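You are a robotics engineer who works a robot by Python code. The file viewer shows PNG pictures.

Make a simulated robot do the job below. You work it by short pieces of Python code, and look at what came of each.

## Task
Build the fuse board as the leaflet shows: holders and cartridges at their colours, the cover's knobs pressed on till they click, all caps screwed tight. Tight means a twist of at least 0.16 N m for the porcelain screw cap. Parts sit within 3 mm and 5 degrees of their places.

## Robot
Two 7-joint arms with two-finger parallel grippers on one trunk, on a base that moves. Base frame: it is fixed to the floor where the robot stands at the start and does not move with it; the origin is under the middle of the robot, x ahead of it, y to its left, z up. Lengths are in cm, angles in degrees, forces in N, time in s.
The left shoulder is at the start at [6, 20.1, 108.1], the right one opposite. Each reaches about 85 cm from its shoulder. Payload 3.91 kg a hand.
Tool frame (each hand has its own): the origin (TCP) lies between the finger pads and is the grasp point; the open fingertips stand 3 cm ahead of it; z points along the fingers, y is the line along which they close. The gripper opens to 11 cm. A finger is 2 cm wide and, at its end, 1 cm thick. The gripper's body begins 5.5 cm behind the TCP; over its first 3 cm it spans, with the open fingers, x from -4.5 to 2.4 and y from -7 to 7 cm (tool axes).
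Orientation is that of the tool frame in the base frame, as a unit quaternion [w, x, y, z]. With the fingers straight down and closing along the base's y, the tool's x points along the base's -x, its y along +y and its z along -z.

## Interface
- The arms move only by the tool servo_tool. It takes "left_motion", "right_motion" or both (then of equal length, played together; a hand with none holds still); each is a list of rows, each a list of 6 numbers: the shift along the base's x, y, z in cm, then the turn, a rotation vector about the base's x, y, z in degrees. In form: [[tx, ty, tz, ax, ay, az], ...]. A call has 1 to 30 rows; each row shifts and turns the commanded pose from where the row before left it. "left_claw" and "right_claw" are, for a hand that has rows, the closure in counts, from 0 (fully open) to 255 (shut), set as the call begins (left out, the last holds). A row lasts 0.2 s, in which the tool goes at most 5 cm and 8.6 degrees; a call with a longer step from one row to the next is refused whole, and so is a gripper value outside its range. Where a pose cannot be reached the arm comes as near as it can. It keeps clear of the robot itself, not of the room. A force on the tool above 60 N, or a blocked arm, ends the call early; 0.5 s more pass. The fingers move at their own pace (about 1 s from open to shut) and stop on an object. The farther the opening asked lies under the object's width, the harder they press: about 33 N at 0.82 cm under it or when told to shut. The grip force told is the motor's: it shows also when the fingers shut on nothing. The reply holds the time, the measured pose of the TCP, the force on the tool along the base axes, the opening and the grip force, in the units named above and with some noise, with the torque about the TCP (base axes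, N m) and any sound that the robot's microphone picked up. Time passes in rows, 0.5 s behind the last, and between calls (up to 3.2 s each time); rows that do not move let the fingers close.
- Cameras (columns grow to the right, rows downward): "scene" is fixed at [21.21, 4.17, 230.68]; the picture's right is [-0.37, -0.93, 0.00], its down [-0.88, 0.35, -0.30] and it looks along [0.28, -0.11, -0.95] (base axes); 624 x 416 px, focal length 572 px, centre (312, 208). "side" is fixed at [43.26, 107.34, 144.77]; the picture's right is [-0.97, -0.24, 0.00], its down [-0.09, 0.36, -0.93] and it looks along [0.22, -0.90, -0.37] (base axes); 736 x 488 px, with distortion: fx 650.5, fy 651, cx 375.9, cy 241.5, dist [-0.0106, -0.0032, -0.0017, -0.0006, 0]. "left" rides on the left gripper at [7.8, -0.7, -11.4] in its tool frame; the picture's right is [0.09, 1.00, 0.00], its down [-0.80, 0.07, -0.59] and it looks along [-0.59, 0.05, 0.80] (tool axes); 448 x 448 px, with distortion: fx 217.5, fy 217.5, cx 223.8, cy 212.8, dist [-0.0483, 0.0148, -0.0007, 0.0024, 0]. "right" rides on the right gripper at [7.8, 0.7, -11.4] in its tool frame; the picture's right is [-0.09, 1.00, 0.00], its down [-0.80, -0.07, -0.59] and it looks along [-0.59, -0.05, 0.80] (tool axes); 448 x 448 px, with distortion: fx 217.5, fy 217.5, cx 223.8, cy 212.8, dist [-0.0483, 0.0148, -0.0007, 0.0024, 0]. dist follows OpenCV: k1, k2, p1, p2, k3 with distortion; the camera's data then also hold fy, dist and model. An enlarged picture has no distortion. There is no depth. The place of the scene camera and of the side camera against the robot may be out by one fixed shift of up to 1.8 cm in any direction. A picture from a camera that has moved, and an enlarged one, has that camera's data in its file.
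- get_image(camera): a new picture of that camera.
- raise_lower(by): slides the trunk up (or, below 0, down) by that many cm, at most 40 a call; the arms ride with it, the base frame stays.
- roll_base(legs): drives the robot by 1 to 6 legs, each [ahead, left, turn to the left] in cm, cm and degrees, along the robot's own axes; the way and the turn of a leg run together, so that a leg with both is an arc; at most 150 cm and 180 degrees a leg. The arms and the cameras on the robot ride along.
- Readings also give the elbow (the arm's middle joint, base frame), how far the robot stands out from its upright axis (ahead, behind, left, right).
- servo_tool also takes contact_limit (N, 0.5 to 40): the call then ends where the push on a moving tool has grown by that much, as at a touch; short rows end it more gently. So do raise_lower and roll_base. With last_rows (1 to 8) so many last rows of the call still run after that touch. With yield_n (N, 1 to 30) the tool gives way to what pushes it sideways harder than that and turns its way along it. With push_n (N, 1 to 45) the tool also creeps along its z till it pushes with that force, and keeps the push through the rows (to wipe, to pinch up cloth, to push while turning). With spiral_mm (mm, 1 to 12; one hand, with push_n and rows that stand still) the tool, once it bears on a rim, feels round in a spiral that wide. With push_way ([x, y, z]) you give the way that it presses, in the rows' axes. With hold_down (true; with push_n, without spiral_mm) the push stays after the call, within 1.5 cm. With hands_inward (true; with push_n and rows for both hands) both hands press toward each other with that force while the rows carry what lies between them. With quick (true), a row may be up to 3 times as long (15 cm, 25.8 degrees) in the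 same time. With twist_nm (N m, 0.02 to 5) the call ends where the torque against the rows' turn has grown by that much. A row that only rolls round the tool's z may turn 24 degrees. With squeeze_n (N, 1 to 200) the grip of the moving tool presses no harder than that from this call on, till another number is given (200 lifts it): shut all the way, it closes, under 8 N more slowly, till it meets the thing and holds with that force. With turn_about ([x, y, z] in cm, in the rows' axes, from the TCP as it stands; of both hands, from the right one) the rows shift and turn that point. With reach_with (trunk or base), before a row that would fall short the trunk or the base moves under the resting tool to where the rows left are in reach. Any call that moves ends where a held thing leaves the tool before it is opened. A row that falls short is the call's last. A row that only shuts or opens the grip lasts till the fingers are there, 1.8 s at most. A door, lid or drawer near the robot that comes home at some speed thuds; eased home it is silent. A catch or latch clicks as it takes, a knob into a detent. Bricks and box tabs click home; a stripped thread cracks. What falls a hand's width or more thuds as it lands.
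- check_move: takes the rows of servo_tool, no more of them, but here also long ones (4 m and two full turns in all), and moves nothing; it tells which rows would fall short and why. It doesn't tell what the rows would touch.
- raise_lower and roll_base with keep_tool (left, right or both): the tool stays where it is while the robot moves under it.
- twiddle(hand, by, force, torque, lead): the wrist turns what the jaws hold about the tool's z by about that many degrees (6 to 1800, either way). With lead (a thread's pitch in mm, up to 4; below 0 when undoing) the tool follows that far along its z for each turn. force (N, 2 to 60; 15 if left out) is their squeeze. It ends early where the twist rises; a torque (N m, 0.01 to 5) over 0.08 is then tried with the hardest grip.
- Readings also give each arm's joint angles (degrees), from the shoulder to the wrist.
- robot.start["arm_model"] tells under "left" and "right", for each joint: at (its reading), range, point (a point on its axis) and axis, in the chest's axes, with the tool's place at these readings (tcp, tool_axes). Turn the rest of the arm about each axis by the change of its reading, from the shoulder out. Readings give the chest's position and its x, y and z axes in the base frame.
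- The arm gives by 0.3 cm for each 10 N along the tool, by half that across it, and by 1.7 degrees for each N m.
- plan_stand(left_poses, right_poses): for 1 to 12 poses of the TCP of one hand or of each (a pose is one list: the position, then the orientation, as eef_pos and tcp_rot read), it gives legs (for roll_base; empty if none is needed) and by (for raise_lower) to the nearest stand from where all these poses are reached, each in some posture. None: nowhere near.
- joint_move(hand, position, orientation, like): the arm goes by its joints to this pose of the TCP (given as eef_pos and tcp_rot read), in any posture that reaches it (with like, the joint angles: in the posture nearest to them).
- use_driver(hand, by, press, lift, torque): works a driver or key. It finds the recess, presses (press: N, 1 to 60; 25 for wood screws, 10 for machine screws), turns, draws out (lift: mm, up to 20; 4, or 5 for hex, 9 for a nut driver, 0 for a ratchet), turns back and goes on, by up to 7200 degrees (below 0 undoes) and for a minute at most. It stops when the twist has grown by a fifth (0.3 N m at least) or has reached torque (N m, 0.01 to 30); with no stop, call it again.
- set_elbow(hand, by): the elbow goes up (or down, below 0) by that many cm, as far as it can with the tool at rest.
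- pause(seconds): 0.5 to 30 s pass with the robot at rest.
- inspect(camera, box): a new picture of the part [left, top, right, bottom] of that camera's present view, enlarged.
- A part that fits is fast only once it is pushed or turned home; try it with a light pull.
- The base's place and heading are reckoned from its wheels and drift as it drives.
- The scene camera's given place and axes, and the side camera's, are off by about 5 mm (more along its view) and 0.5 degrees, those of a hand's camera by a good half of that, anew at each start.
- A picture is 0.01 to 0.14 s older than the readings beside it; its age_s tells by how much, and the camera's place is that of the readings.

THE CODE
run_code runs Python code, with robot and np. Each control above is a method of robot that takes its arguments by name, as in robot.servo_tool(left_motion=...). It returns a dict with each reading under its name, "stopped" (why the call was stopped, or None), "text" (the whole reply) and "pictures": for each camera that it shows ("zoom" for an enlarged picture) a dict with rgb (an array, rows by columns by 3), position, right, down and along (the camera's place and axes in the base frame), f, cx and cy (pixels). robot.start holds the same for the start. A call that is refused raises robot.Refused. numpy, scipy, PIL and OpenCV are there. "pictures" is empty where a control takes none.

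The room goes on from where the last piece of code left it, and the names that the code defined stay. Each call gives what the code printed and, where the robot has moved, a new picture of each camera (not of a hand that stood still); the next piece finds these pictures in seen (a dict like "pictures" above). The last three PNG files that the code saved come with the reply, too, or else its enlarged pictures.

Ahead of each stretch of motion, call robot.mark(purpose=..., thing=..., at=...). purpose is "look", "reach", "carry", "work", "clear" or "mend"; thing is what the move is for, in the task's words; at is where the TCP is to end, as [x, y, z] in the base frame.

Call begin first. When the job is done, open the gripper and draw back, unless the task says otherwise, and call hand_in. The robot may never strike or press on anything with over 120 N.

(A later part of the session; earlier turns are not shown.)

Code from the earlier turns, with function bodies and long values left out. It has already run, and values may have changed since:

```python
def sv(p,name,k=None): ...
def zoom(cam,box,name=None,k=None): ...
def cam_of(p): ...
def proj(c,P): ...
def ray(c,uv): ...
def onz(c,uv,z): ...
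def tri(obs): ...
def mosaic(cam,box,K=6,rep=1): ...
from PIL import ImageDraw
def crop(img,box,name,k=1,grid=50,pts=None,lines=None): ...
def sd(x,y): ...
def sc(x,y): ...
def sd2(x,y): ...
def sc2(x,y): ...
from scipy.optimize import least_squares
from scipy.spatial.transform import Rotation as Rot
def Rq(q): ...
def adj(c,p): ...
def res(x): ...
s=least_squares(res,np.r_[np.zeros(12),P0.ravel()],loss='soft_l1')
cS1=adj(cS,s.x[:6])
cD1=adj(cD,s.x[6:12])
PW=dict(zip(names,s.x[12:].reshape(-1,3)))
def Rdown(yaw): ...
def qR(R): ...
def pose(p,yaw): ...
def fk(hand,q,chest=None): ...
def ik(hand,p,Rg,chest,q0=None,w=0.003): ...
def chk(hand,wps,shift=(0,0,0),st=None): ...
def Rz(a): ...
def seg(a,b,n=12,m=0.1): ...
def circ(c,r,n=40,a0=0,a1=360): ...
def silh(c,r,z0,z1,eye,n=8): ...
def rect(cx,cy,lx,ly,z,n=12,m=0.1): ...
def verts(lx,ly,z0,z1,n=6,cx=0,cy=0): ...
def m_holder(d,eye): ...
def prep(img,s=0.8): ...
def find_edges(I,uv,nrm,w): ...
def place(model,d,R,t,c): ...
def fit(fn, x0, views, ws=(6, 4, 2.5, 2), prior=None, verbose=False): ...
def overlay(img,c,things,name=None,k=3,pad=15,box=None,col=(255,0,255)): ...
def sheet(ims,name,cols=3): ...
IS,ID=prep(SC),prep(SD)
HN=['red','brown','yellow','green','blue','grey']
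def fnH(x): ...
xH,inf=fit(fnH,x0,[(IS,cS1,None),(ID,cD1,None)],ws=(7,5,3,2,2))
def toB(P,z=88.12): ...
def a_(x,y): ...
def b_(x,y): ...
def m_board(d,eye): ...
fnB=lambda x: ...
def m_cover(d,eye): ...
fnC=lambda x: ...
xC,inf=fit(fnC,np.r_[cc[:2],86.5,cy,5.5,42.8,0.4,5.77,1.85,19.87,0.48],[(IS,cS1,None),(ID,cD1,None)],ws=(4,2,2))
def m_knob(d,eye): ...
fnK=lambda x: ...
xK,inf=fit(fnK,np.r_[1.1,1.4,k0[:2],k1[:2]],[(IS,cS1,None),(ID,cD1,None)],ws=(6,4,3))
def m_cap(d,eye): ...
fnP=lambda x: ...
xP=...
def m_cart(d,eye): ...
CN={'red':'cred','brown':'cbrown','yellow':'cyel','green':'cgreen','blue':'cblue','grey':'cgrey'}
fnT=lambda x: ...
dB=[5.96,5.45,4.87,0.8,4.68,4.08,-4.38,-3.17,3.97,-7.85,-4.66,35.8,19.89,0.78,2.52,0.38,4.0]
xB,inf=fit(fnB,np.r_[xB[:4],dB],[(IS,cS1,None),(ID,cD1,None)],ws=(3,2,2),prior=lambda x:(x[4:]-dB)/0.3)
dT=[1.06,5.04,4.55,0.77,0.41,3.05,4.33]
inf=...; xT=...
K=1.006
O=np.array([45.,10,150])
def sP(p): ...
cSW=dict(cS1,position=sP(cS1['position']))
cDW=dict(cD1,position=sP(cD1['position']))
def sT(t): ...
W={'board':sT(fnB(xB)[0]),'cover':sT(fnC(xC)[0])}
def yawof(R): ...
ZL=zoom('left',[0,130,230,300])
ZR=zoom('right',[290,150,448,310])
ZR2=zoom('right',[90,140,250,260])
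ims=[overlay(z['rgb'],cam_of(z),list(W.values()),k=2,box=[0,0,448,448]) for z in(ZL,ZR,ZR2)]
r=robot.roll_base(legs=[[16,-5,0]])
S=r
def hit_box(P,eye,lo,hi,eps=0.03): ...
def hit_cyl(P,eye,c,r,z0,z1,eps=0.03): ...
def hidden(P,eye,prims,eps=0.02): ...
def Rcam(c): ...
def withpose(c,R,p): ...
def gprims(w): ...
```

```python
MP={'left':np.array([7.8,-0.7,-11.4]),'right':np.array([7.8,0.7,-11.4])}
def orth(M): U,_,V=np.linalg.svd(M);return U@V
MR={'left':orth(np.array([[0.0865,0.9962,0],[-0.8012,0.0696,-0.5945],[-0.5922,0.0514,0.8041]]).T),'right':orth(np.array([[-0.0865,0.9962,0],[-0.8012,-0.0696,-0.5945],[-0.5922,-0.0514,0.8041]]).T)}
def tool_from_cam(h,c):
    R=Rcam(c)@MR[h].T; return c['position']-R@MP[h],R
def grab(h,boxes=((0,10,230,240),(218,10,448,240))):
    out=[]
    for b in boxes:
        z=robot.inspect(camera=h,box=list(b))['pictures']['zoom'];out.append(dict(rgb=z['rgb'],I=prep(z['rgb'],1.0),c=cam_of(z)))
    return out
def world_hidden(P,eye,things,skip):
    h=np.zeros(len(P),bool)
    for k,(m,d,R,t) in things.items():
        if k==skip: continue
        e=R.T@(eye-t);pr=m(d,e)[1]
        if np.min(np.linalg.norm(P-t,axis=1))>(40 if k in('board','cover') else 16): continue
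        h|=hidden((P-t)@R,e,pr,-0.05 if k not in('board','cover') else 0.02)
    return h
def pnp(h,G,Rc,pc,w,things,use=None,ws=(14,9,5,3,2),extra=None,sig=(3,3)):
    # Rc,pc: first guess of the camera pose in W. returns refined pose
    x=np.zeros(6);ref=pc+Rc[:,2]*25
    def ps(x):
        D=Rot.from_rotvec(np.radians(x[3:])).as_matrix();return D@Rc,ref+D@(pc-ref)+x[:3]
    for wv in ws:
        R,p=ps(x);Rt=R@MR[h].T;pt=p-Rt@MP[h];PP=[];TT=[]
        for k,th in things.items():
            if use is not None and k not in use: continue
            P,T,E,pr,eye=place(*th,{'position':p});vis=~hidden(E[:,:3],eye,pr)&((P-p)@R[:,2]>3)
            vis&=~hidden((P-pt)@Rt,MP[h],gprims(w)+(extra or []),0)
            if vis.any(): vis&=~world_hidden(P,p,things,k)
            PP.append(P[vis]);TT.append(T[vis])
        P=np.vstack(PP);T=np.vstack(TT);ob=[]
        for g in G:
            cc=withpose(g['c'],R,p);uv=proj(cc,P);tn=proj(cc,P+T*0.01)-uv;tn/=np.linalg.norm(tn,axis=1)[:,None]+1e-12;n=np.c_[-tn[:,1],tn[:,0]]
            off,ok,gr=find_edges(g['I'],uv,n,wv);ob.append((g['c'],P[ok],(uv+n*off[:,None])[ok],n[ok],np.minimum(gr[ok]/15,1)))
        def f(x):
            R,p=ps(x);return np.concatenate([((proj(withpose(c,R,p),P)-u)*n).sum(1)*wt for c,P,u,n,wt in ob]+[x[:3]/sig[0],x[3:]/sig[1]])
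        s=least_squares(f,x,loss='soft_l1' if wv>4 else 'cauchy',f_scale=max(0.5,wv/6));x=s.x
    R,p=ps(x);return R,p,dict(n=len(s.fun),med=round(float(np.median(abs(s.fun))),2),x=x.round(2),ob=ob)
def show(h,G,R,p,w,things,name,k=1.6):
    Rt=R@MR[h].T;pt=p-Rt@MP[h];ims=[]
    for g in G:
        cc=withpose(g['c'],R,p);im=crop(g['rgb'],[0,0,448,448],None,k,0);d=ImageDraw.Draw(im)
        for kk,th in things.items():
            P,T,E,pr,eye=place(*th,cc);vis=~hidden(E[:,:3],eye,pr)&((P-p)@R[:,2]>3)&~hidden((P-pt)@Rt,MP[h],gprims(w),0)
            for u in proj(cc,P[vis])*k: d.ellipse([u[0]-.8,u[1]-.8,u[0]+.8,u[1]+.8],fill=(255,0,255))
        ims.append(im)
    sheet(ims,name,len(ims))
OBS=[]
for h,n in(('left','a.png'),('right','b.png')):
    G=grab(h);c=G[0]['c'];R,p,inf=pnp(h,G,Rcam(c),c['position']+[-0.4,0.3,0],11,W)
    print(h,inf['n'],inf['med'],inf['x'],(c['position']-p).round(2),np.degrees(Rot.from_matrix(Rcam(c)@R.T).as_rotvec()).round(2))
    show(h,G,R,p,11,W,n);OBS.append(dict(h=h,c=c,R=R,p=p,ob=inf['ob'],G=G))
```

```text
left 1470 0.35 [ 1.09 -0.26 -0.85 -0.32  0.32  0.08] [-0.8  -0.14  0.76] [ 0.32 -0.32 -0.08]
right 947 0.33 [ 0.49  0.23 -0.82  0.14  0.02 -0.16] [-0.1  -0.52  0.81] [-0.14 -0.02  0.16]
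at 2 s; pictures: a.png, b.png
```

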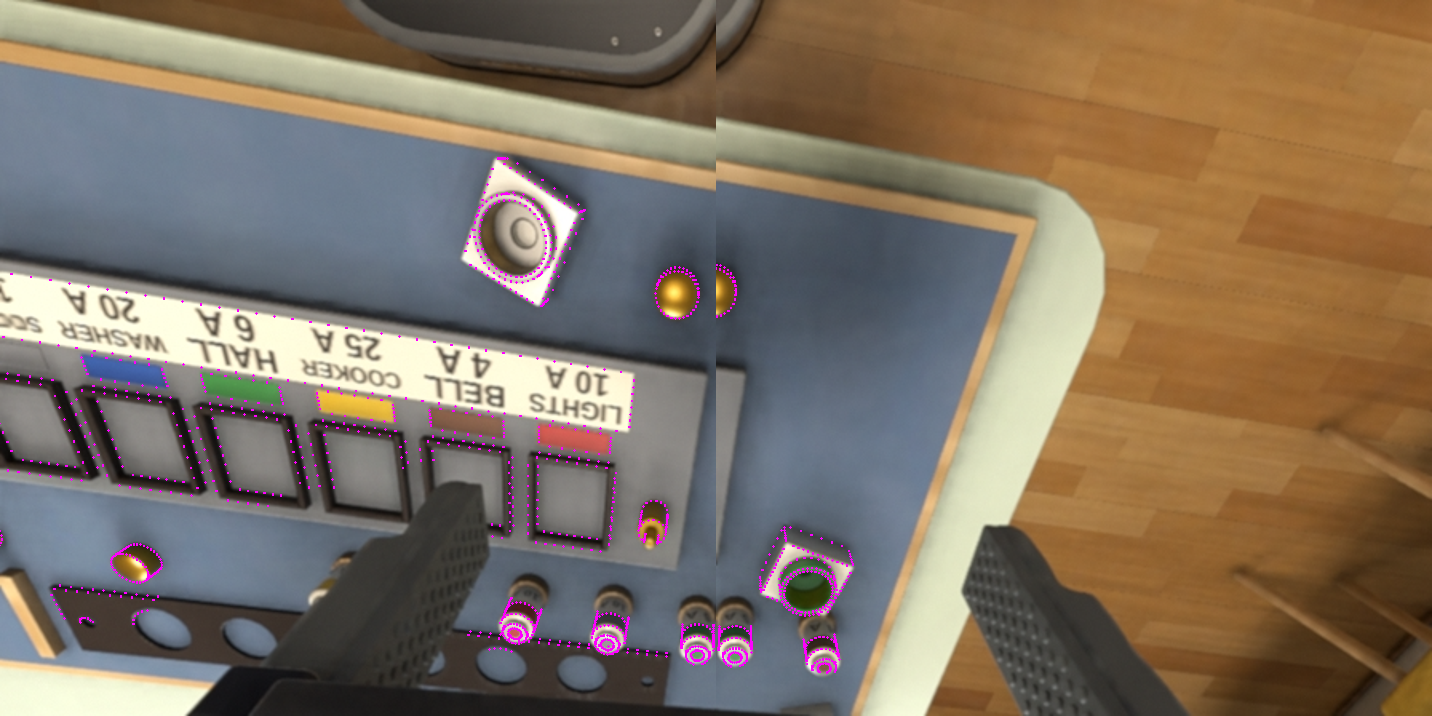

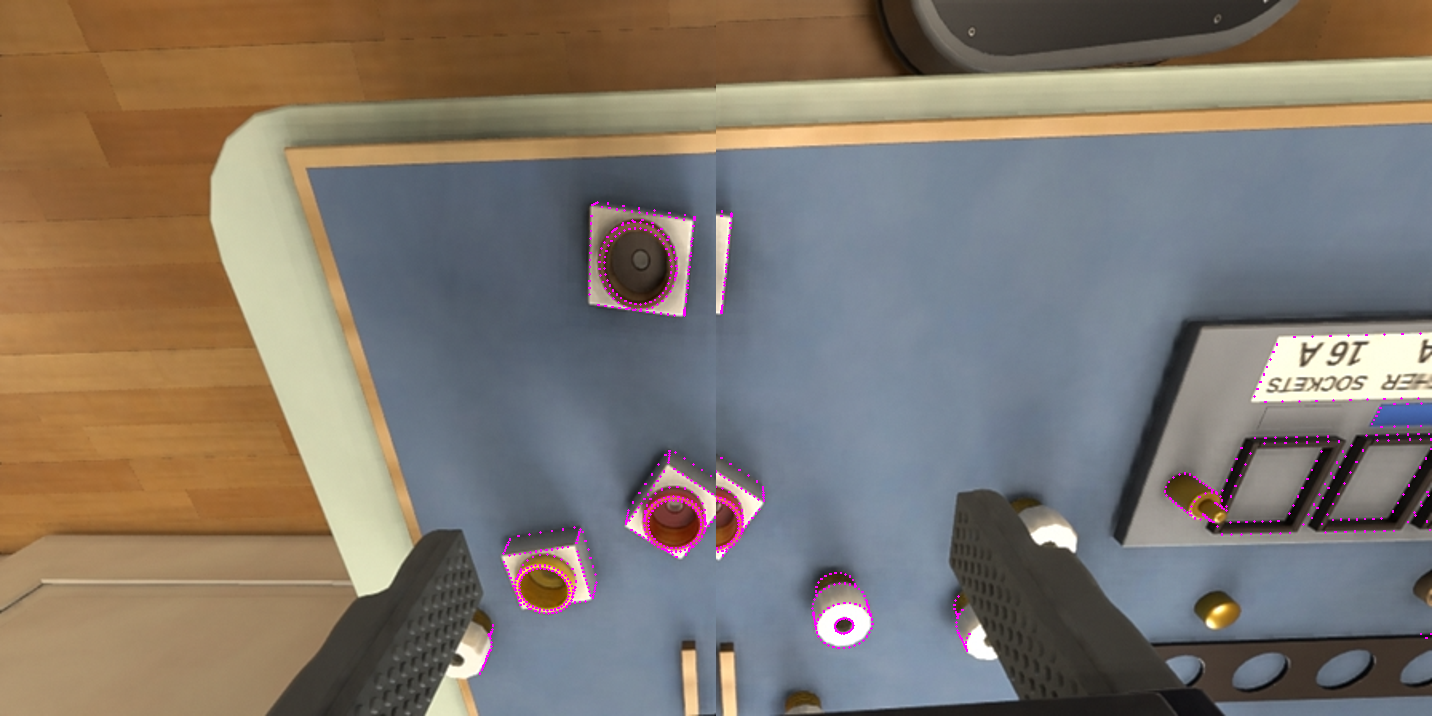

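```python
FZ={}
ims=[]
for h,bs in(('right',[(108,165,168,225),(283,155,343,215)]),('left',[(110,152,170,212),(286,165,346,225)])):
    for i,b in enumerate(bs):
        z=zoom(h,list(b));FZ[h,i]=z
        g=(255*(z['rgb']/255.)**0.6).astype(np.uint8)
        ims.append(crop(g,[0,0,448,448],None,1.5,50))
sheet(ims,'a.png',2)
```

```text
at 2 s; pictures: a.png
```

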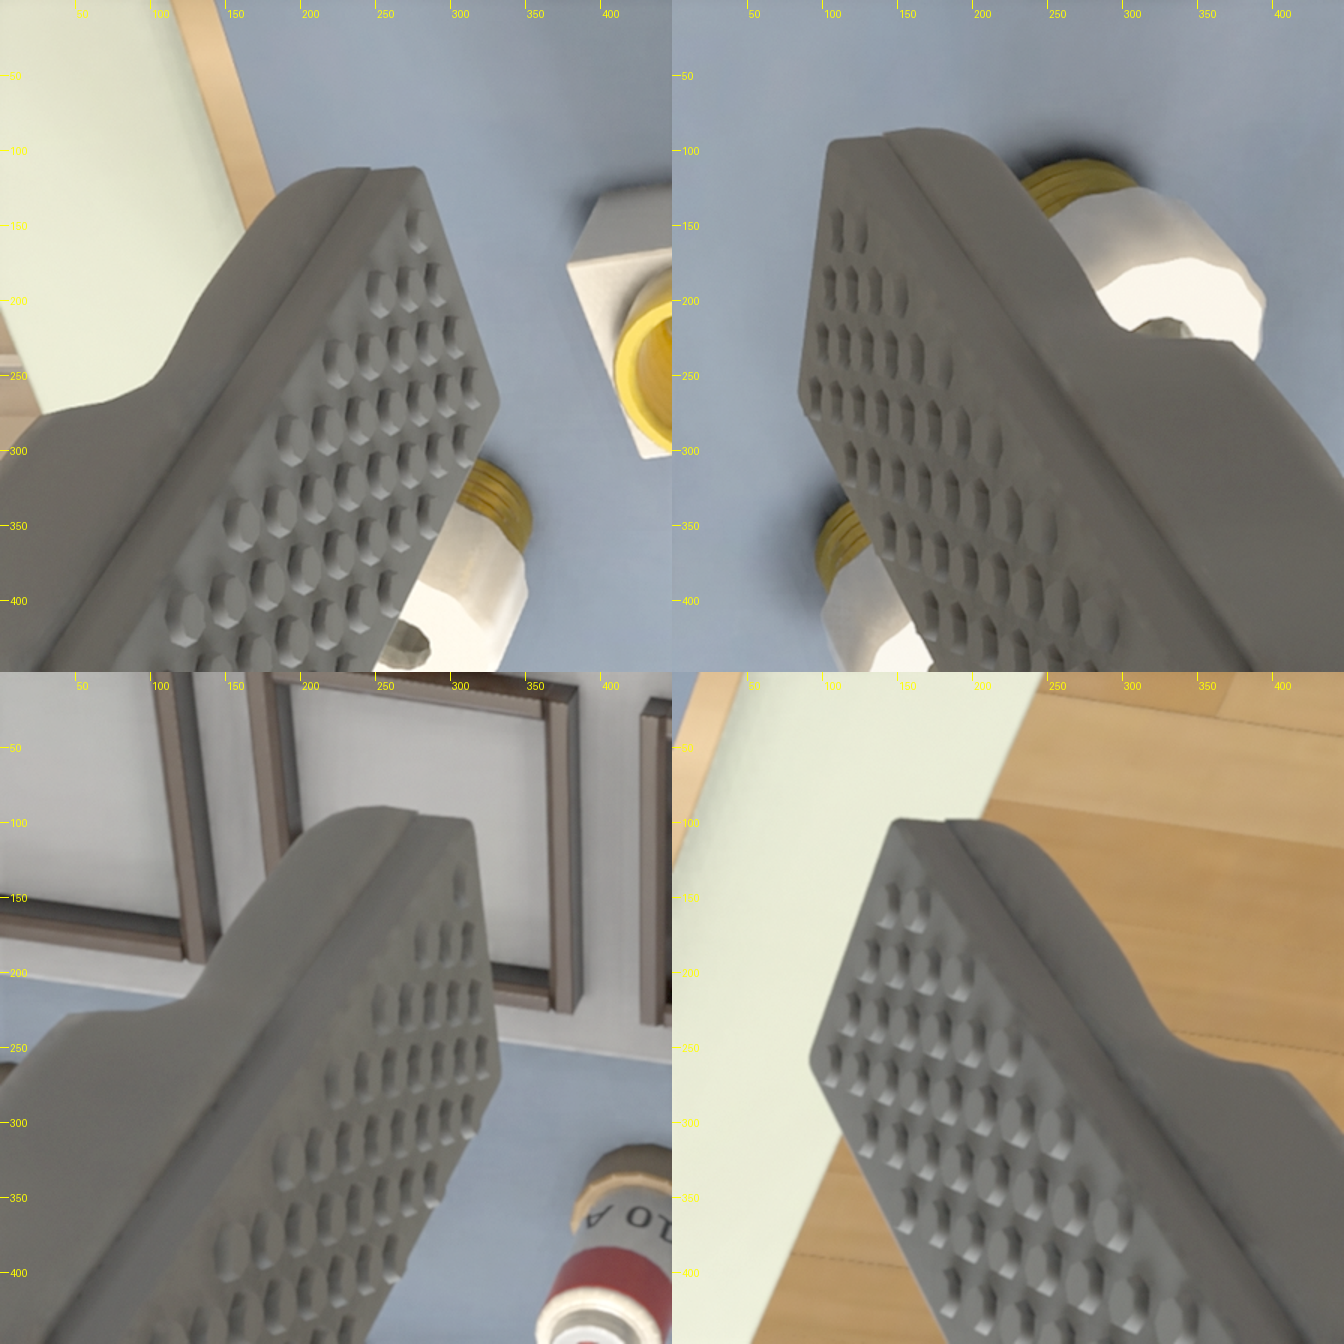

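```python
FC={'right':[[(421,166),(501,403)],[(830-672,141),(797-672,400)]],'left':[[(473,819-672),(502,1077-672)],[(893-672,817-672),(808-672,1063-672)]]}
FO={}
for h in FC:
    FO[h]=[]
    for j in range(2):
        cs=[withpose(cam_of(FZ[h,i]),MR[h],MP[h]) for i in range(2)]
        u=[np.array(FC[h][i][j])/1.5 for i in range(2)]
        a=dict(cs[0],position=MP[h]+[0,5.5,0]);b=dict(cs[1],position=MP[h]-[0,5.5,0])
        P,e=tri([(a,u[0]),(b,u[1])]);print(h,j,P.round(2),round(e[0],3))
        FO[h]+=[(cs[0],u[0],1-2*j,-1),(cs[1],u[1],1-2*j,1)]
```

```text
right 0 [ 0.88 -0.2   2.81] 0.001
right 1 [-1.04 -0.2   2.82] 0.006
left 0 [1.12 0.34 2.71] 0.035
left 1 [-0.79  0.33  2.7 ] 0.048
at 2 s; pictures: none, as the robot has not moved
```

```python
def rv(v): return Rot.from_rotvec(np.radians(v)).as_matrix()
def vr(R): return np.degrees(Rot.from_matrix(R).as_rotvec())
CAL=np.r_[np.zeros(18),0.96,2.9]; OW=np.array([63.,-10,88])
def T_(x=None):
    x=CAL if x is None else x; return rv(x[3:6]),x[:3]
def w2b(p,x=None): R,t=T_(x); return OW+R@(np.array(p,float)-OW)+t
def b2w(p,x=None): R,t=T_(x); return OW+R.T@(np.array(p,float)-OW-t)
def mount(h,x=None):
    x=CAL if x is None else x; o=6 if h=='left' else 12; return rv(x[o+3:o+6])@MR[h],MP[h]+x[o:o+3]
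def cam_pred(h,c,x=None):
    pt,Rt=tool_from_cam(h,c);Rm,pm=mount(h,x);return T_(x)[0].T@Rt@Rm,b2w(pt+Rt@pm,x)
ZOBS=[]
def calib(verbose=True):
    global CAL
    def ro(o,x):
        R,p=cam_pred(o['h'],o['c'],x);ref=np.vstack([b[1] for b in o['ob']]).mean(0);q=o['R'].T@(ref-o['p'])
        return (p+R@q-ref),vr(R@o['R'].T)
    def f(x):
        r=[x[:3]/2,x[3:5]/0.15,x[5:6]/1,x[6:9]/0.3,x[9:12]/0.3,x[12:15]/0.3,x[15:18]/0.3,[(x[18]-0.96)/0.03,(x[19]-2.9)/0.12]]
        for o in OBS:
            a,b=ro(o,x);r+=[a/0.06,b/0.15]
        for h in FO:
            Rm,pm=mount(h,x)
            for c,u,sx,sy in FO[h]:
                r.append((proj(withpose(c,Rm,pm),[sx*x[18],sy*5.5,x[19]])[0]-u)/2.0)
        return np.concatenate(r)
    s=least_squares(f,CAL,loss='soft_l1',f_scale=1.5);CAL=s.x
    if verbose:
        print('T',CAL[:6].round(2),'L',CAL[6:12].round(2),'R',CAL[12:18].round(2),CAL[18:].round(2))
        for o in OBS[-int(verbose if verbose is not True else 4):]: print('  ',o['h'],*[v.round(2) for v in ro(o,CAL)])
calib()
for n,a,b in [('leaflet near-left foot',(52,590),(220*6-1320-14,(380-175)*6-5))]: pass
cs0=dict(adj(cam_of(robot.start['pictures']['scene']),s.x[:6]) if False else cSW)
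def s_(u,v): return ((u-130)*6,(v-80)*6)
def d_(u,v): return ((u-220)*6,(v-175)*6)
for n,a,b in [('foot L',(52,590),d_(218.5,380)),('foot R',s_(286.5,135),d_(316.5,275)),('top L',s_(91,82),d_(115,217)),('top R',s_(262,34),d_(246,152)),('tray corner',(30,642),(40,1262))]:
    P,e=tri([(cSW,a),(cDW,b)]);print(n,P.round(1),round(e[0],2))
Rm,pm=mount('right');c=withpose(cam_of(FZ['right',1]),Rm,pm)
for u in[(885,133),(935,128),(990,150),(1120,330),(1232,342),(1344,485)]:
    d=ray(c,((u[0]-672)/1.5,u[1]/1.5));print(u,[(pm+d*(xx-pm[0])/d[0]).round(2) for xx in(1.0,1.2)])
z=zoom('side',[400,150,480,260],'a.png',1.5)
```

```text
T [-0.36 -0.34  0.7  -0.06 -0.04  0.26] L [-0.21 -0.29  0.14  0.32  0.17 -0.31] R [ 0.08  0.18  0.06 -0.04  0.03 -0.06] [0.96 2.87]
   left [-0.02 -0.02 -0.01] [ 0.06 -0.11 -0.03]
   right [0.01 0.02 0.01] [-0.04  0.05 -0.04]
foot L [88.6 28.  85.5] 0.03
foot R [ 85.9 -13.8  85.4] 0.2
top L [103.7  27.1 111.7] 0.17
top R [100.9 -14.7 111.8] 0.09
tray corner [86.4 29.6 85.9] 0.04
(885, 133) [array([1.  , 5.84, 2.85]), array([1.2 , 5.69, 2.44])]
(935, 128) [array([1.  , 6.16, 2.87]), array([1.2 , 6.  , 2.45])]
(990, 150) [array([1.  , 6.38, 2.5 ]), array([1.2 , 6.22, 2.09])]
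(1120, 330) [array([1.  , 6.34, 0.2 ]), array([ 1.2 ,  6.18, -0.14])]
(1232, 342) [array([ 1.  ,  6.86, -0.02]), array([ 1.2 ,  6.68, -0.35])]
(1344, 485) [array([ 1.  ,  6.83, -1.44]), array([ 1.2 ,  6.65, -1.73])]
at 2 s; pictures: a.png
```

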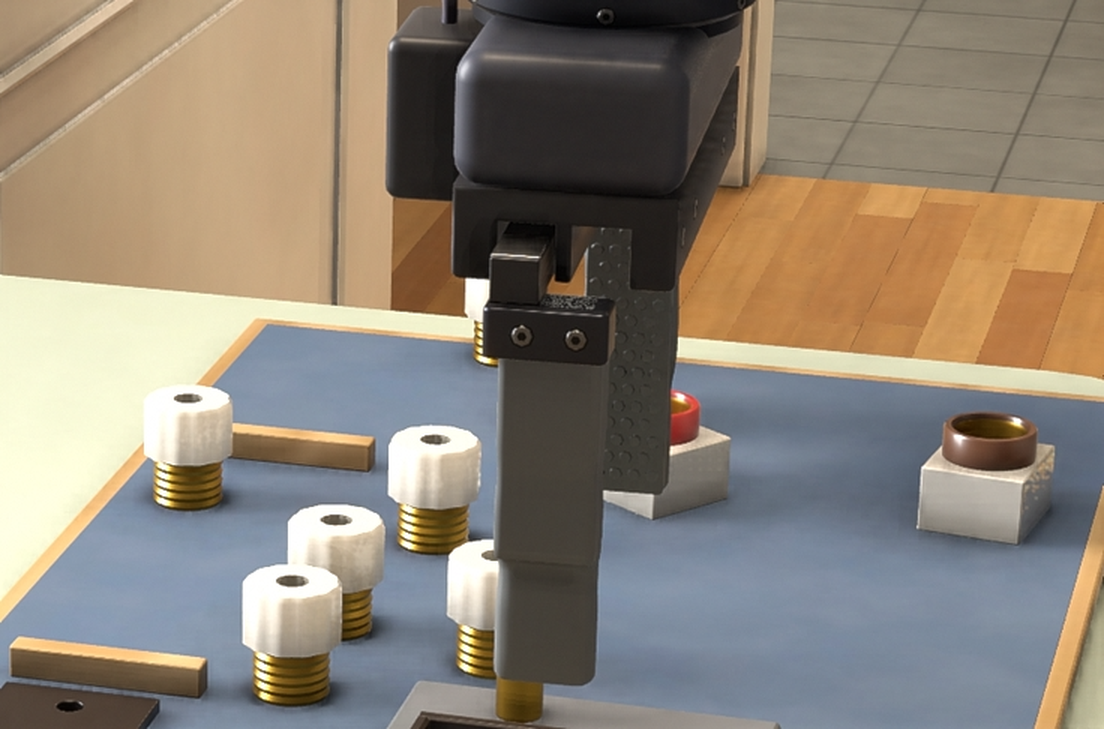

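```python
def gprims(w):
    L=[('b',[-6,-8,-30],[2.3,8,-5.2])]
    for s in(1,-1):
        for (xw,t,z0,z1) in((1.2,1.15,0,3.15),(1.3,1.65,-4.2,0.4),(1.6,2.4,-7,-4.0)):
            y=sorted([s*(w/2-0.2),s*(w/2+t)]);L.append(('b',[-xw,y[0],z0],[xw,y[1],z1]))
    return L
LOG=[]
def upd(r,tag=''):
    global S
    S=r;LOG.append((tag,{k:v for k,v in r.items() if k!='pictures'}));return r
def camnow(h): return cam_of(robot.get_image(camera=h)['pictures'][h])
def cur(h): return tool_from_cam(h,camnow(h))
def claw(w): return int(np.clip(round(255*(1-w/11.)),0,255))
def dense(p0,R0,wps,blend=3.0):
    # wps: list of (pos, R or None); orientation spread over the stretch up to the waypoint that names it
    P=[np.array(p0,float)]+[np.array(w[0],float) for w in wps]
    out=[P[0]];idx=[0]
    for i in range(1,len(P)):
        a=out[-1]
        if i<len(P)-1:
            l0=np.linalg.norm(P[i]-P[i-1]);l1=np.linalg.norm(P[i+1]-P[i]);b=wps[i-1][2] if len(wps[i-1])>2 else blend
            s=P[i]+(P[i-1]-P[i])*min(b/max(l0,1e-6),0.5);e=P[i]+(P[i+1]-P[i])*min(b/max(l1,1e-6),0.5)
            out+=[a+(s-a)*t for t in np.linspace(0,1,41)[1:]]
            out+=[(1-t)**2*s+2*t*(1-t)*P[i]+t*t*e for t in np.linspace(0,1,21)[1:]];idx.append(len(out)-11)
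        else:
            out+=[a+(P[i]-a)*t for t in np.linspace(0,1,41)[1:]];idx.append(len(out)-1)
    out=np.array(out);sl=np.r_[0,np.cumsum(np.linalg.norm(np.diff(out,axis=0),axis=1)+1e-6)]
    Rs=[R0]*len(out);last=0;Rl=R0
    for i,w in enumerate(wps):
        if w[1] is None: continue
        j=idx[i+1];v=vr(w[1]@Rl.T)
        for k in range(last,len(out)): Rs[k]=rv(v*min(1,(sl[k]-sl[last])/(sl[j]-sl[last])))@Rl
        last=j;Rl=w[1]
    return out,Rs
def rows_for(p0,R0,wps,v=4.2,wmax=7.8,n=None,blend=3.0,nmin=2):
    P,Rs=dense(p0,R0,wps,blend)
    ds=np.linalg.norm(np.diff(P,axis=0),axis=1);da=np.array([np.linalg.norm(vr(Rs[i+1]@Rs[i].T)) for i in range(len(P)-1)])
    c=np.r_[0,np.cumsum(np.maximum(ds/v,da/wmax)+1e-9)];C=c[-1]
    if n is None: n=max(nmin,int(np.ceil(C+(1.3 if C>1.5 else 0.6))))
    wt=np.ones(n)
    if n>=4: wt[0]=0.55;wt[-1]=0.3;wt[-2]=0.85
    elif n>1: wt[-1]=0.5
    t=np.r_[0,np.cumsum(wt)]/wt.sum()*C;f=np.interp(t,c,np.arange(len(P)))
    Q=[];RR=[]
    for u in f:
        i=min(int(u),len(P)-2);a=u-i;Q.append(P[i]+(P[i+1]-P[i])*a);RR.append(rv(vr(Rs[i+1]@Rs[i].T)*a)@Rs[i])
    return [[round(float(x),4) for x in np.r_[Q[i+1]-Q[i],vr(RR[i+1]@RR[i].T)]] for i in range(n)]
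def rep(r,hs):
    for h in hs: print(h,'pos',r[h+'_eef_pos'],'F',r[h+'_wrist_force'],'M',r[h+'_torque'],'w',r[h+'_grip_width'],'g',r[h+'_grasp_force'],'J',r[h+'_joint angles'])
    ex=[l for l in r['text'].split('\n') if not l.startswith(('left_','right_','trunk travel','robot x','stands out','chest '))]
    print('  ',r['stopped'],'|',' ; '.join(ex),'| chest',r['chest position'])
def go(plans,claws={},v=4.2,blend=3.0,nmin=2,check=True,**kw):
    st={h:cur(h) for h in plans}
    n=max(len(rows_for(*st[h],plans[h],v=v,blend=blend,nmin=nmin)) for h in plans)
    rows={h:rows_for(*st[h],plans[h],v=v,blend=blend,n=n) for h in plans}
    for i in range(0,n,30):
        a={h+'_motion':rows[h][i:i+30] for h in plans}
        if check and n>5:
            t=robot.check_move(**a)['text']
            if 'every row is in reach' not in t: raise RuntimeError(t)
        a.update({h+'_claw':claws[h] for h in claws})
        r=upd(robot.servo_tool(**a,**kw))
        if r['stopped']: break
    rep(r,plans);return r
def RW(yaw): return T_()[0]@Rdown(yaw)
def look(h,name=None,use=None,things=None,extra=None,add=True,boxes=((0,10,230,240),(218,10,448,240)),ws=(9,5,3,2)):
    things=W if things is None else things
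    G=grab(h,boxes);c=G[0]['c'];R0,p0=cam_pred(h,c);w=S[h+'_grip_width']
    R,p,inf=pnp(h,G,R0,p0,w,things,use=use,extra=extra,ws=ws,sig=(0.3,0.3))
    print('look',h,inf['n'],inf['med'],inf['x'])
    if name: show(h,G,R,p,w,things,name)
    o=dict(h=h,c=c,R=R,p=p,ob=inf['ob'],G=G)
    if add: OBS.append(o)
    return o
def toolW(o):
    Rm,pm=mount(o['h']);Rt=o['R']@Rm.T;return o['p']-Rt@pm,Rt
MAT=86.11
t=W['h_red'];yaw=yawof(t[2])+90
tgt=w2b(t[3]+[0,0,8.5])
robot.mark(purpose='reach',thing='red holder',at=list(map(float,w2b(t[3]+[0,0,4]))))
r=go({'right':[(tgt+[0,0,3],RW(yaw)),(tgt,None)],'left':[([70,36,105],RW(-16.5))]},claws={'right':claw(6.6),'left':claw(6.6)})
print(tgt,cur('right')[0].round(2),vr(cur('right')[1]@RW(yaw).T).round(2),cur('left')[0].round(2),vr(cur('left')[1]@RW(-16.5).T).round(2))
```

```text
right pos [60.46, -51.15, 95.57] F [0.8, 0.0, -0.3] M [0.01, 0.0, 0.0] w 6.56 g 0.1 J [29.0, 28.5, 0.0, 86.6, -21.1, 56.6, -68.9]
left pos [69.76, 36.1, 105.17] F [-1.0, -0.3, -1.5] M [0.02, 0.03, 0.01] w 6.61 g 0.1 J [12.1, 34.3, -7.2, 63.4, -15.0, 76.7, -31.3]
   None | t: 4.8 ; left joints allow a turn about the tool's z of: [150.0, -230.0] ; right joints allow a turn about the tool's z of: [290.0, -120.0] | chest [15.67, -4.99, 108.11]
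[ 60.490115   -51.16050635  95.36359336] [ 60.56 -51.13  95.59] [ 0.09  0.06 -0.08] [ 69.56  35.96 105.14] [-0.35 -0.12 -0.  ]
at 5 s; pictures: scene, right, left, side
```

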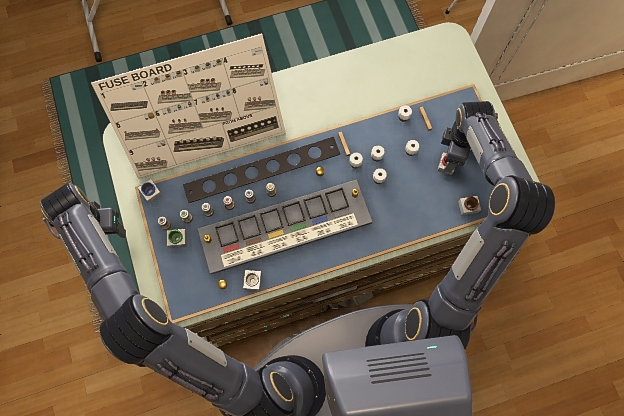

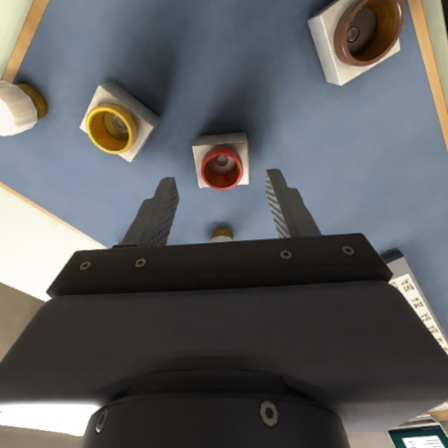

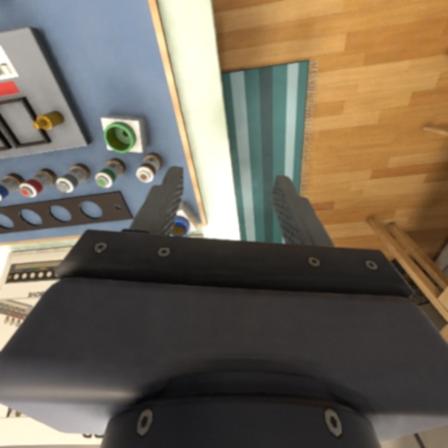

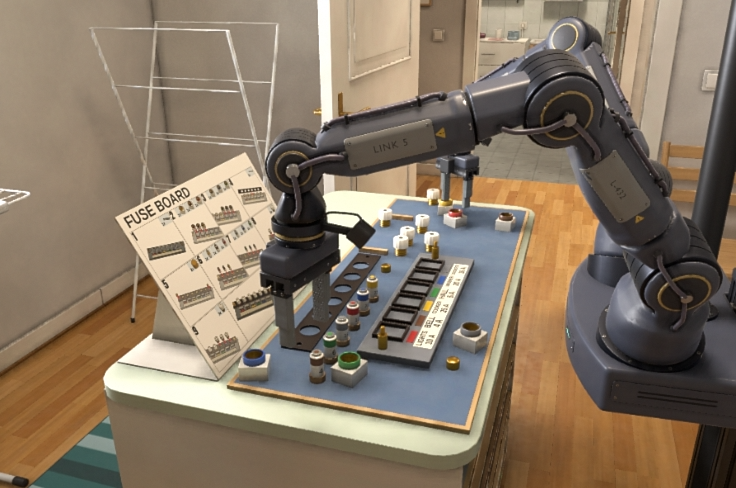

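```python
oR=look('right','a.png');oL=look('left','b.png');calib()
p,R=toolW(oR);print('tool-holder',(p-W['h_red'][3]).round(2),vr(R@Rdown(yaw).T).round(2))
```

```text
look right 514 0.36 [-0.07 -0.11  0.06 -0.24 -0.16  0.11]
look left 906 0.34 [ 0.05  0.13 -0.04 -0.03 -0.02  0.04]
T [-0.38 -0.34  0.68 -0.    0.02  0.29] L [-0.22 -0.31  0.13  0.26  0.22 -0.36] R [ 0.06  0.18  0.05 -0.01  0.09 -0.09] [0.96 2.87]
   left [-0.    0.   -0.03] [ 0.06 -0.12 -0.01]
   right [-0.01  0.01  0.05] [-0.13  0.04 -0.04]
   right [ 0.05  0.1  -0.02] [ 0.11  0.1  -0.11]
   left [-0.03 -0.12  0.01] [ 0.05 -0.01 -0.02]
tool-holder [-0.01 -0.06  8.8 ] [-0.07 -0.11  0.  ]
at 5 s; pictures: a.png, b.png
```

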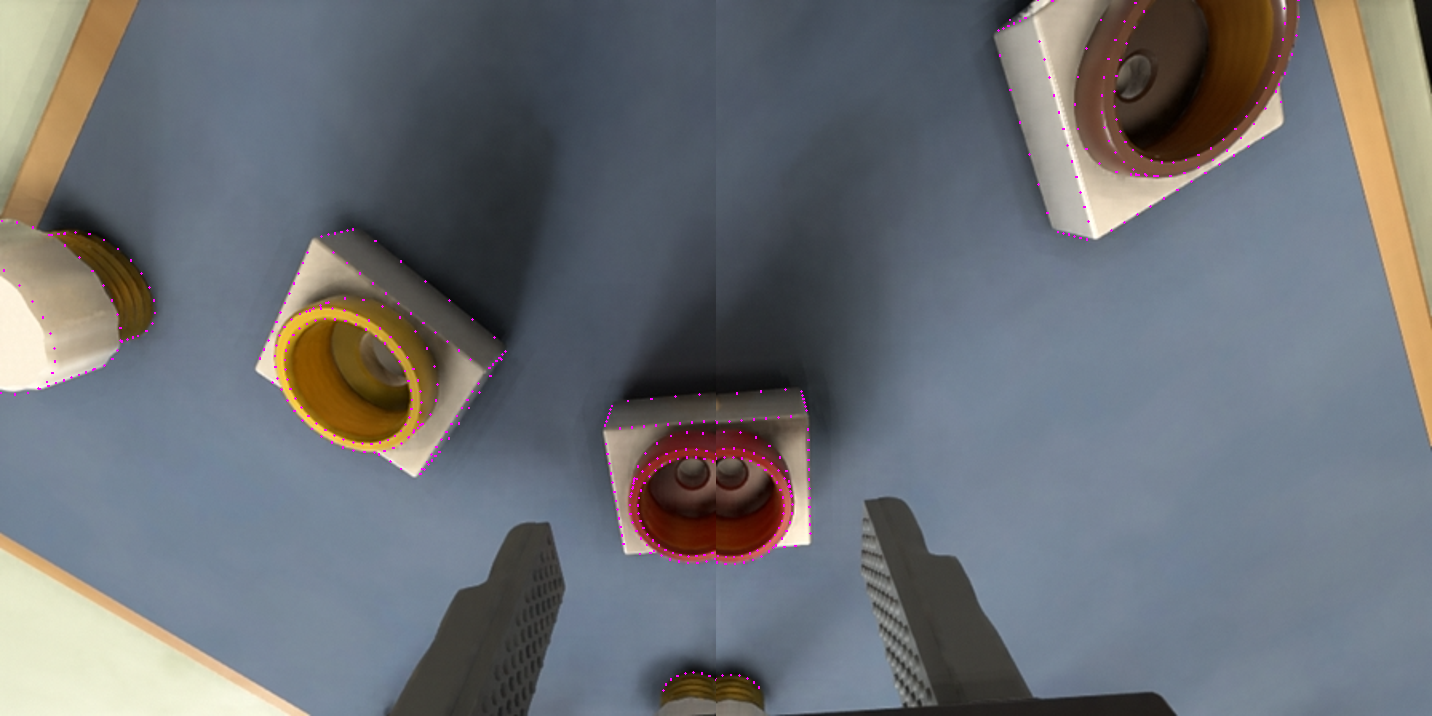

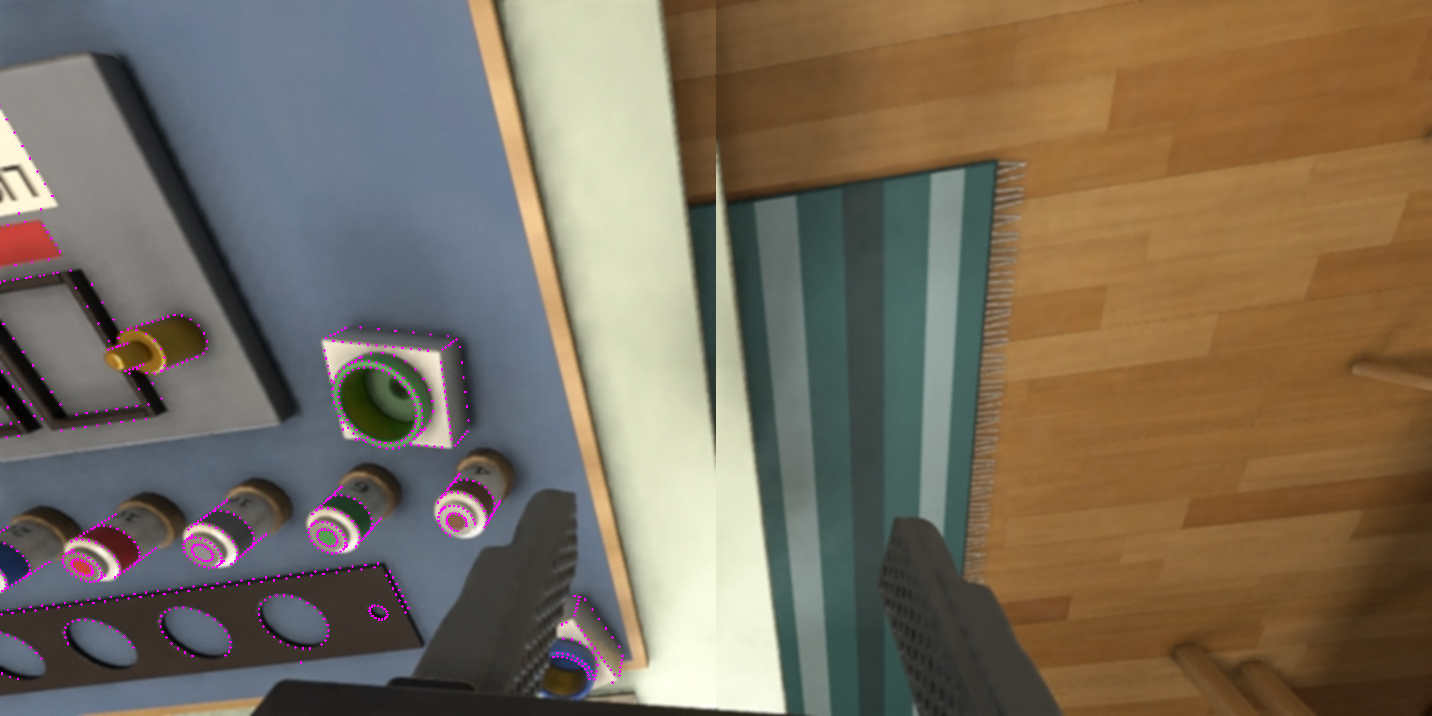

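```python
def rel(o,pW,RWt=None):
    # base-frame target that brings the tool to pW,RWt, from what the picture o measured
    pc,Rc=tool_from_cam(o['h'],o['c']);p,R=toolW(o);TR=T_()[0]
    return pc+TR@(np.array(pW,float)-p),(None if RWt is None else TR@RWt@R.T@TR.T@Rc)
def grip(h,c=255,**kw):
    r=upd(robot.servo_tool(**{h+'_motion':[[0]*6],h+'_claw':c},**kw));rep(r,[h]);return r
GZ=4.05
r=go({'right':[rel(oR,W['h_red'][3]+[0,0,GZ],Rdown(yaw))]},v=2.5)
r=grip('right')
def fit_held(h,model,dims,Rt0,pt0,name=None,box=(160,130,290,260),free=(0,1,2,3,4,5),sig=(0.3,0.3,0.05,1,1,1.5),ws=(10,6,4,3),k=2):
    # pose of a held thing in the tool frame
    g=grab(h,[box])[0];Rm,pm=mount(h);c=withpose(g['c'],Rm,pm);w=S[h+'_grip_width']
    fn=lambda x:[(model,dims,rv(x[3:])@Rt0,pt0+x[:3])]
    x,inf=fit(fn,np.zeros(6)+1e-4,[(g['I'],c,lambda uv,P:~hidden(P,pm,gprims(w),0))],ws=ws,prior=lambda x:x/np.array(sig))
    if name: overlay(g['rgb'],c,fn(x),name,k=k,box=[0,0,448,448])
    print('held',x.round(2),inf['n'],round(inf['med'],2));return fn(x)[0][2],fn(x)[0][3]
oG=look('right',things={k:v for k,v in W.items() if k!='h_red'})
p,R=toolW(oG);print('tool-holder',(p-W['h_red'][3]).round(2),vr(R@Rdown(yaw).T).round(2))
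Rh,ph=fit_held('right',m_holder,W['h_red'][1],R.T@W['h_red'][2],R.T@(W['h_red'][3]-p),'a.png');print(ph.round(2),vr(Rh@(Rdown(90).T).T).round(2))
```

```text
right pos [60.47, -51.02, 90.69] F [-0.7, -0.4, -0.6] M [-0.04, 0.02, 0.0] w 6.56 g 0.1 J [30.2, 33.2, -0.9, 88.6, -22.1, 49.6, -68.0]
   None | t: 6.0 ; right joints allow a turn about the tool's z of: [300.0, -120.0] | chest [15.69, -4.99, 108.11]
right pos [60.31, -50.94, 90.74] F [-0.2, -0.2, 0.4] M [0.02, 0.0, -0.04] w 4.53 g 32.7 J [30.0, 33.2, -0.9, 88.5, -22.1, 49.9, -67.9]
   None | t: 7.6 ; right joints allow a turn about the tool's z of: [300.0, -120.0] | chest [15.69, -5.0, 108.11]
look right 238 0.35 [-0.05  0.    0.11  0.08 -0.1   0.18]
tool-holder [-0.14  0.15  3.93] [-0.01 -0.03 -0.05]
held [-0.03  0.32  0.13 -3.97  2.26 -1.78] 124 0.9
[-0.01  0.12  4.06] [-4.01  2.26 -1.84]
at 8 s; pictures: scene, right, side, a.png
```

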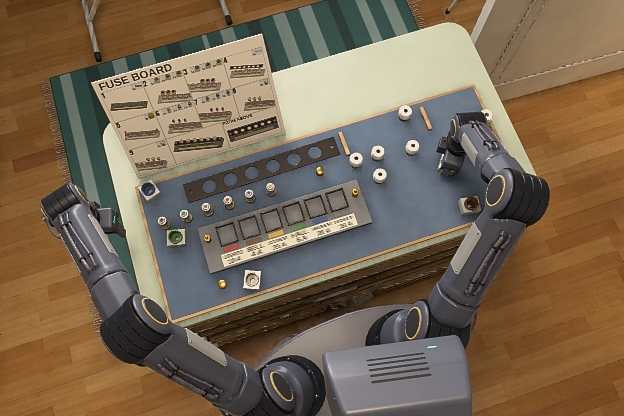

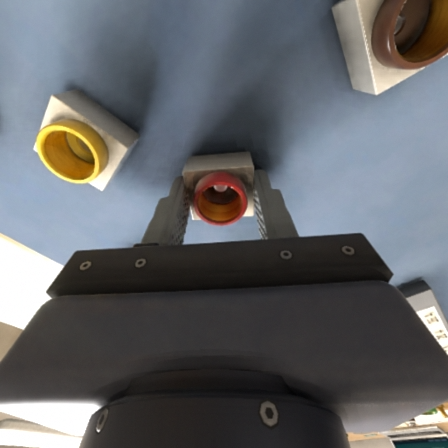

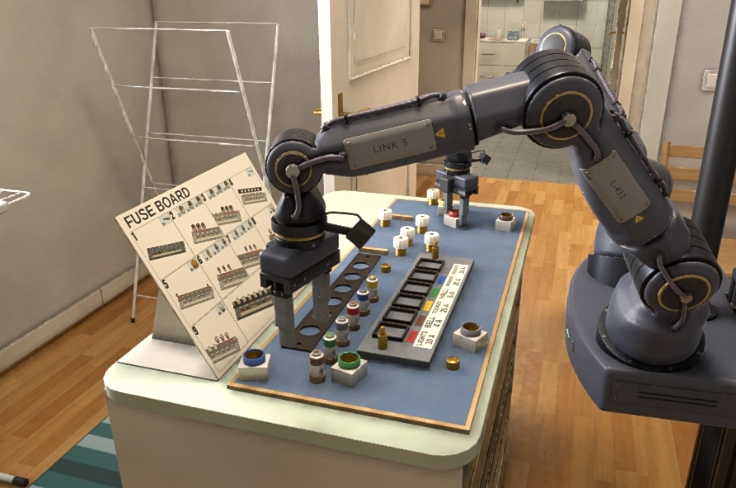

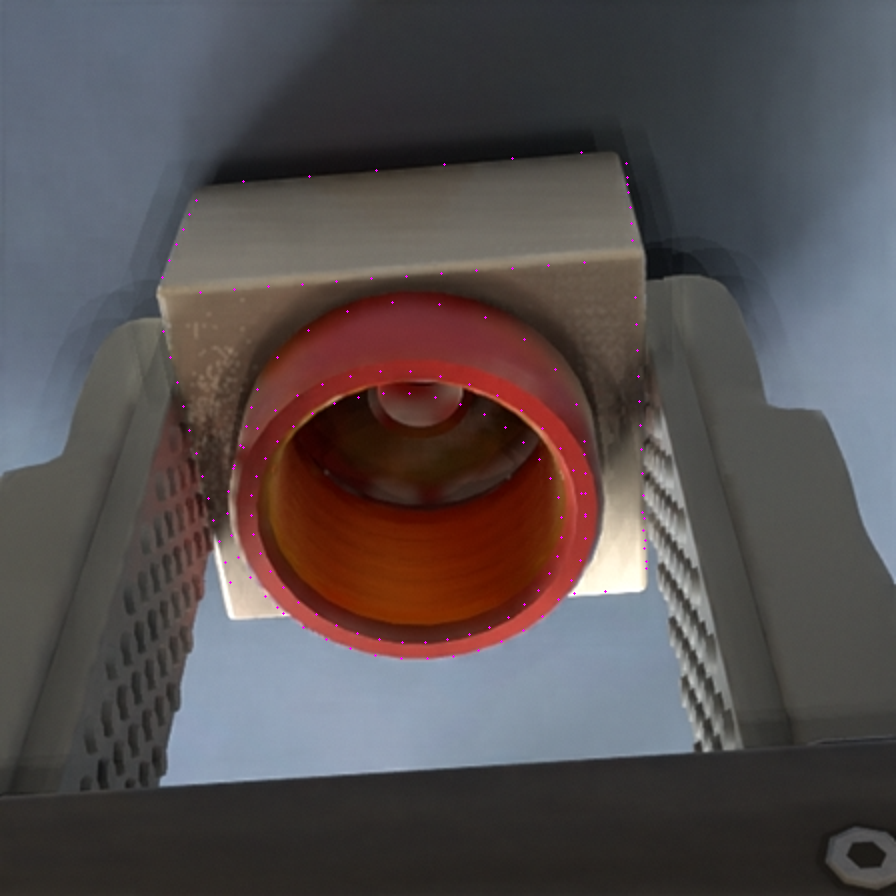

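```python
def m_holder(d,eye):
    lx,ly,H,Ht,ro,ri=d
    E=np.vstack([rect(0,0,lx,ly,H,24,0.04),verts(lx,ly,0,H,10),rect(0,0,lx,ly,0,14),circ([0,0,Ht],ro-0.04,48),circ([0,0,Ht],ri,48),circ([0,0,H],ro,36),silh([0,0],ro,H,Ht,eye,5)])
    return E,[('b',[-lx/2,-ly/2,0],[lx/2,ly/2,H]),('c',[0,0],ro-0.03,H-0.1,Ht)]
RH0=Rdown(90).T   # holder axes in the tool frame
g=grab('right',[(160,130,290,260)])[0];Rm,pm=mount('right');c=withpose(g['c'],Rm,pm)
d0=np.array([4.58,3.98,2.48,3.72,1.75,1.5])
fn=lambda x:[(m_holder,x[6:],rv(x[3:6])@RH0,x[:3])]
x0=np.r_[0,0,3.95,0,0,0,d0];sg=np.r_[0.2,0.1,0.08,0.2,0.3,0.4,[0.03]*6]
x,inf=fit(fn,x0+1e-4,[(g['I'],c,lambda uv,P:~hidden(P,pm,gprims(4.9),0))],ws=(7,5,3,3),prior=lambda x:(x-x0)/sg)
print(x.round(3),inf['n'],inf['med']);overlay(g['rgb'],c,fn(x),'a.png',k=2,box=[0,0,448,448])
print(cur('right'),cur('left')[0],S['left_eef_pos'])
```

```text
[ 0.013 -0.014  3.965  0.007  1.197 -0.061  4.575  3.947  2.536  3.7
  1.773  1.514] 217 0.3416185764507116
(array([ 60.40635445, -50.98918954,  90.65159978]), array([[-6.43438228e-01, -7.65496353e-01, -1.60624350e-03],
       [-7.65494424e-01,  6.43440222e-01, -1.72262250e-03],
       [ 2.35218291e-03,  1.21169275e-04, -9.99997226e-01]])) [ 69.58284014  35.94949605 105.13019815] [69.78, 36.09, 105.16]
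at 8 s; pictures: a.png
```

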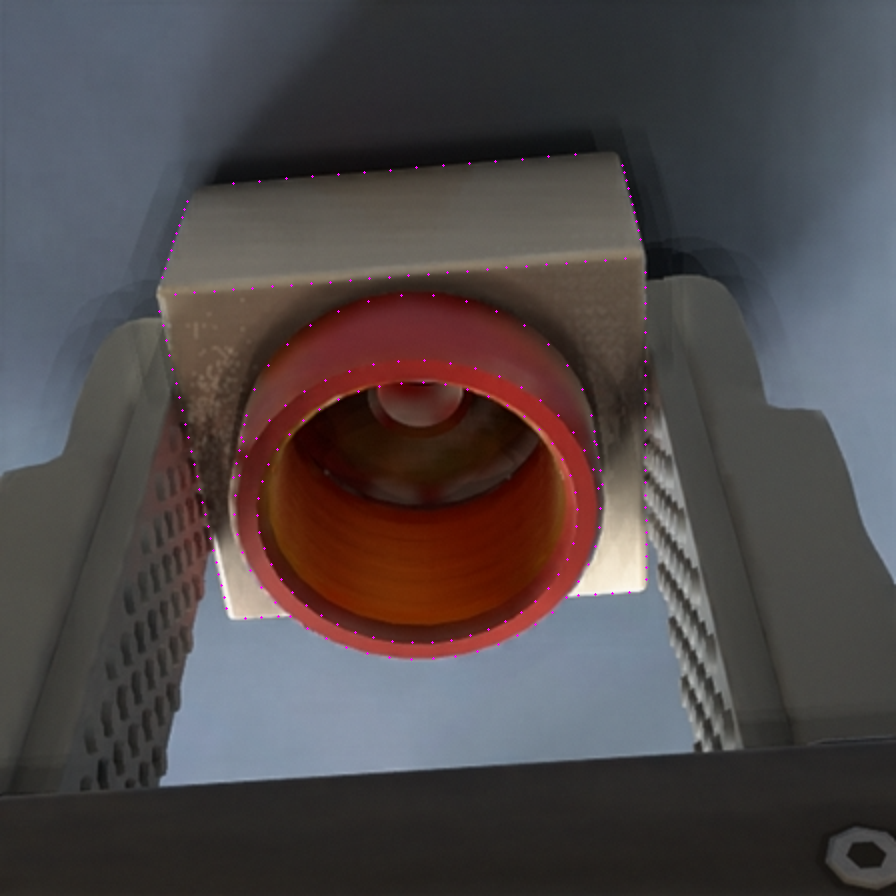

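```python
dH=np.array([4.58,3.97,2.52,3.71,1.765,1.51])
for k in HN: W['h_'+k][1]=dH
def Bp(x,y,z): return W['board'][3]+W['board'][2]@np.array([x,y,z])
def slot(k,z=0): return Bp(0,(2.5-HN.index(k))*6.0,z)
BY=lambda: yawof(W['board'][2])
def carry(h,pW,yaw,zW,**kw):
    p0,R0=cur(h);p1=w2b(pW);z=w2b([*pW[:2],zW])[2]
    return go({h:[([p0[0],p0[1],z],R0),([p1[0],p1[1],z],RW(yaw)),(p1,None)]},**kw)
HELD=W.pop('h_red');ph=np.array([0,0,3.96])
robot.mark(purpose='carry',thing='red holder',at=list(map(float,w2b(slot('red',3.96)))))
r=carry('right',slot('red',3.96+1.8),BY()+90,MAT+4+8.0)
def hbox(ph): return [('b',[ph[0]-2.2,-2.5,ph[2]-2.7],[ph[0]+2.2,2.5,ph[2]+0.2]),('c',[ph[0],0],1.95,ph[2]-3.9,ph[2])]
o=look('right','a.png',extra=hbox(ph));calib(1)
p,R=toolW(o);print('bottom-slot',(p+R@ph-slot('red')).round(2),vr(R@Rdown(BY()+90).T).round(2))
def fit_holder(h,name=None,z=3.96,sgn=1):
    Rh,p_=fit_held(h,m_holder,dH,RH0,np.array([0,0,z]),name,sig=(0.2,0.1,0.03,0.1,0.15,0.4),ws=(7,5,3,3));print('in hand',p_.round(2));return p_
ph=fit_holder('right','b.png')
```

```text
right pos [63.82, 10.46, 94.31] F [0.0, 0.7, -1.0] M [-0.01, 0.0, -0.03] w 4.53 g 32.5 J [-32.9, 66.6, 14.6, 63.3, -30.5, 67.8, -30.5]
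   None | t: 12.4 ; right joints allow a turn about the tool's z of: [240.0, -150.0] | chest [15.75, -5.0, 108.17]
look right 835 0.3 [-0.15 -0.12 -0.09  0.    0.05  0.03]
T [-0.34 -0.3   0.69  0.04 -0.    0.26] L [-0.2  -0.33  0.13  0.23  0.14 -0.37] R [ 0.08  0.18  0.06 -0.03  0.02 -0.11] [0.96 2.87]
   right [0.09 0.09 0.06] [ 0.02 -0.    0.01]
bottom-slot [ 0.04 -0.11  1.81] [0.45 0.4  0.32]
held [-0.01 -0.02  0.02 -0.01  0.85  0.6 ] 199 0.56
in hand [-0.01 -0.02  3.98]
at 12 s; pictures: scene, right, side, a.png, b.png
```

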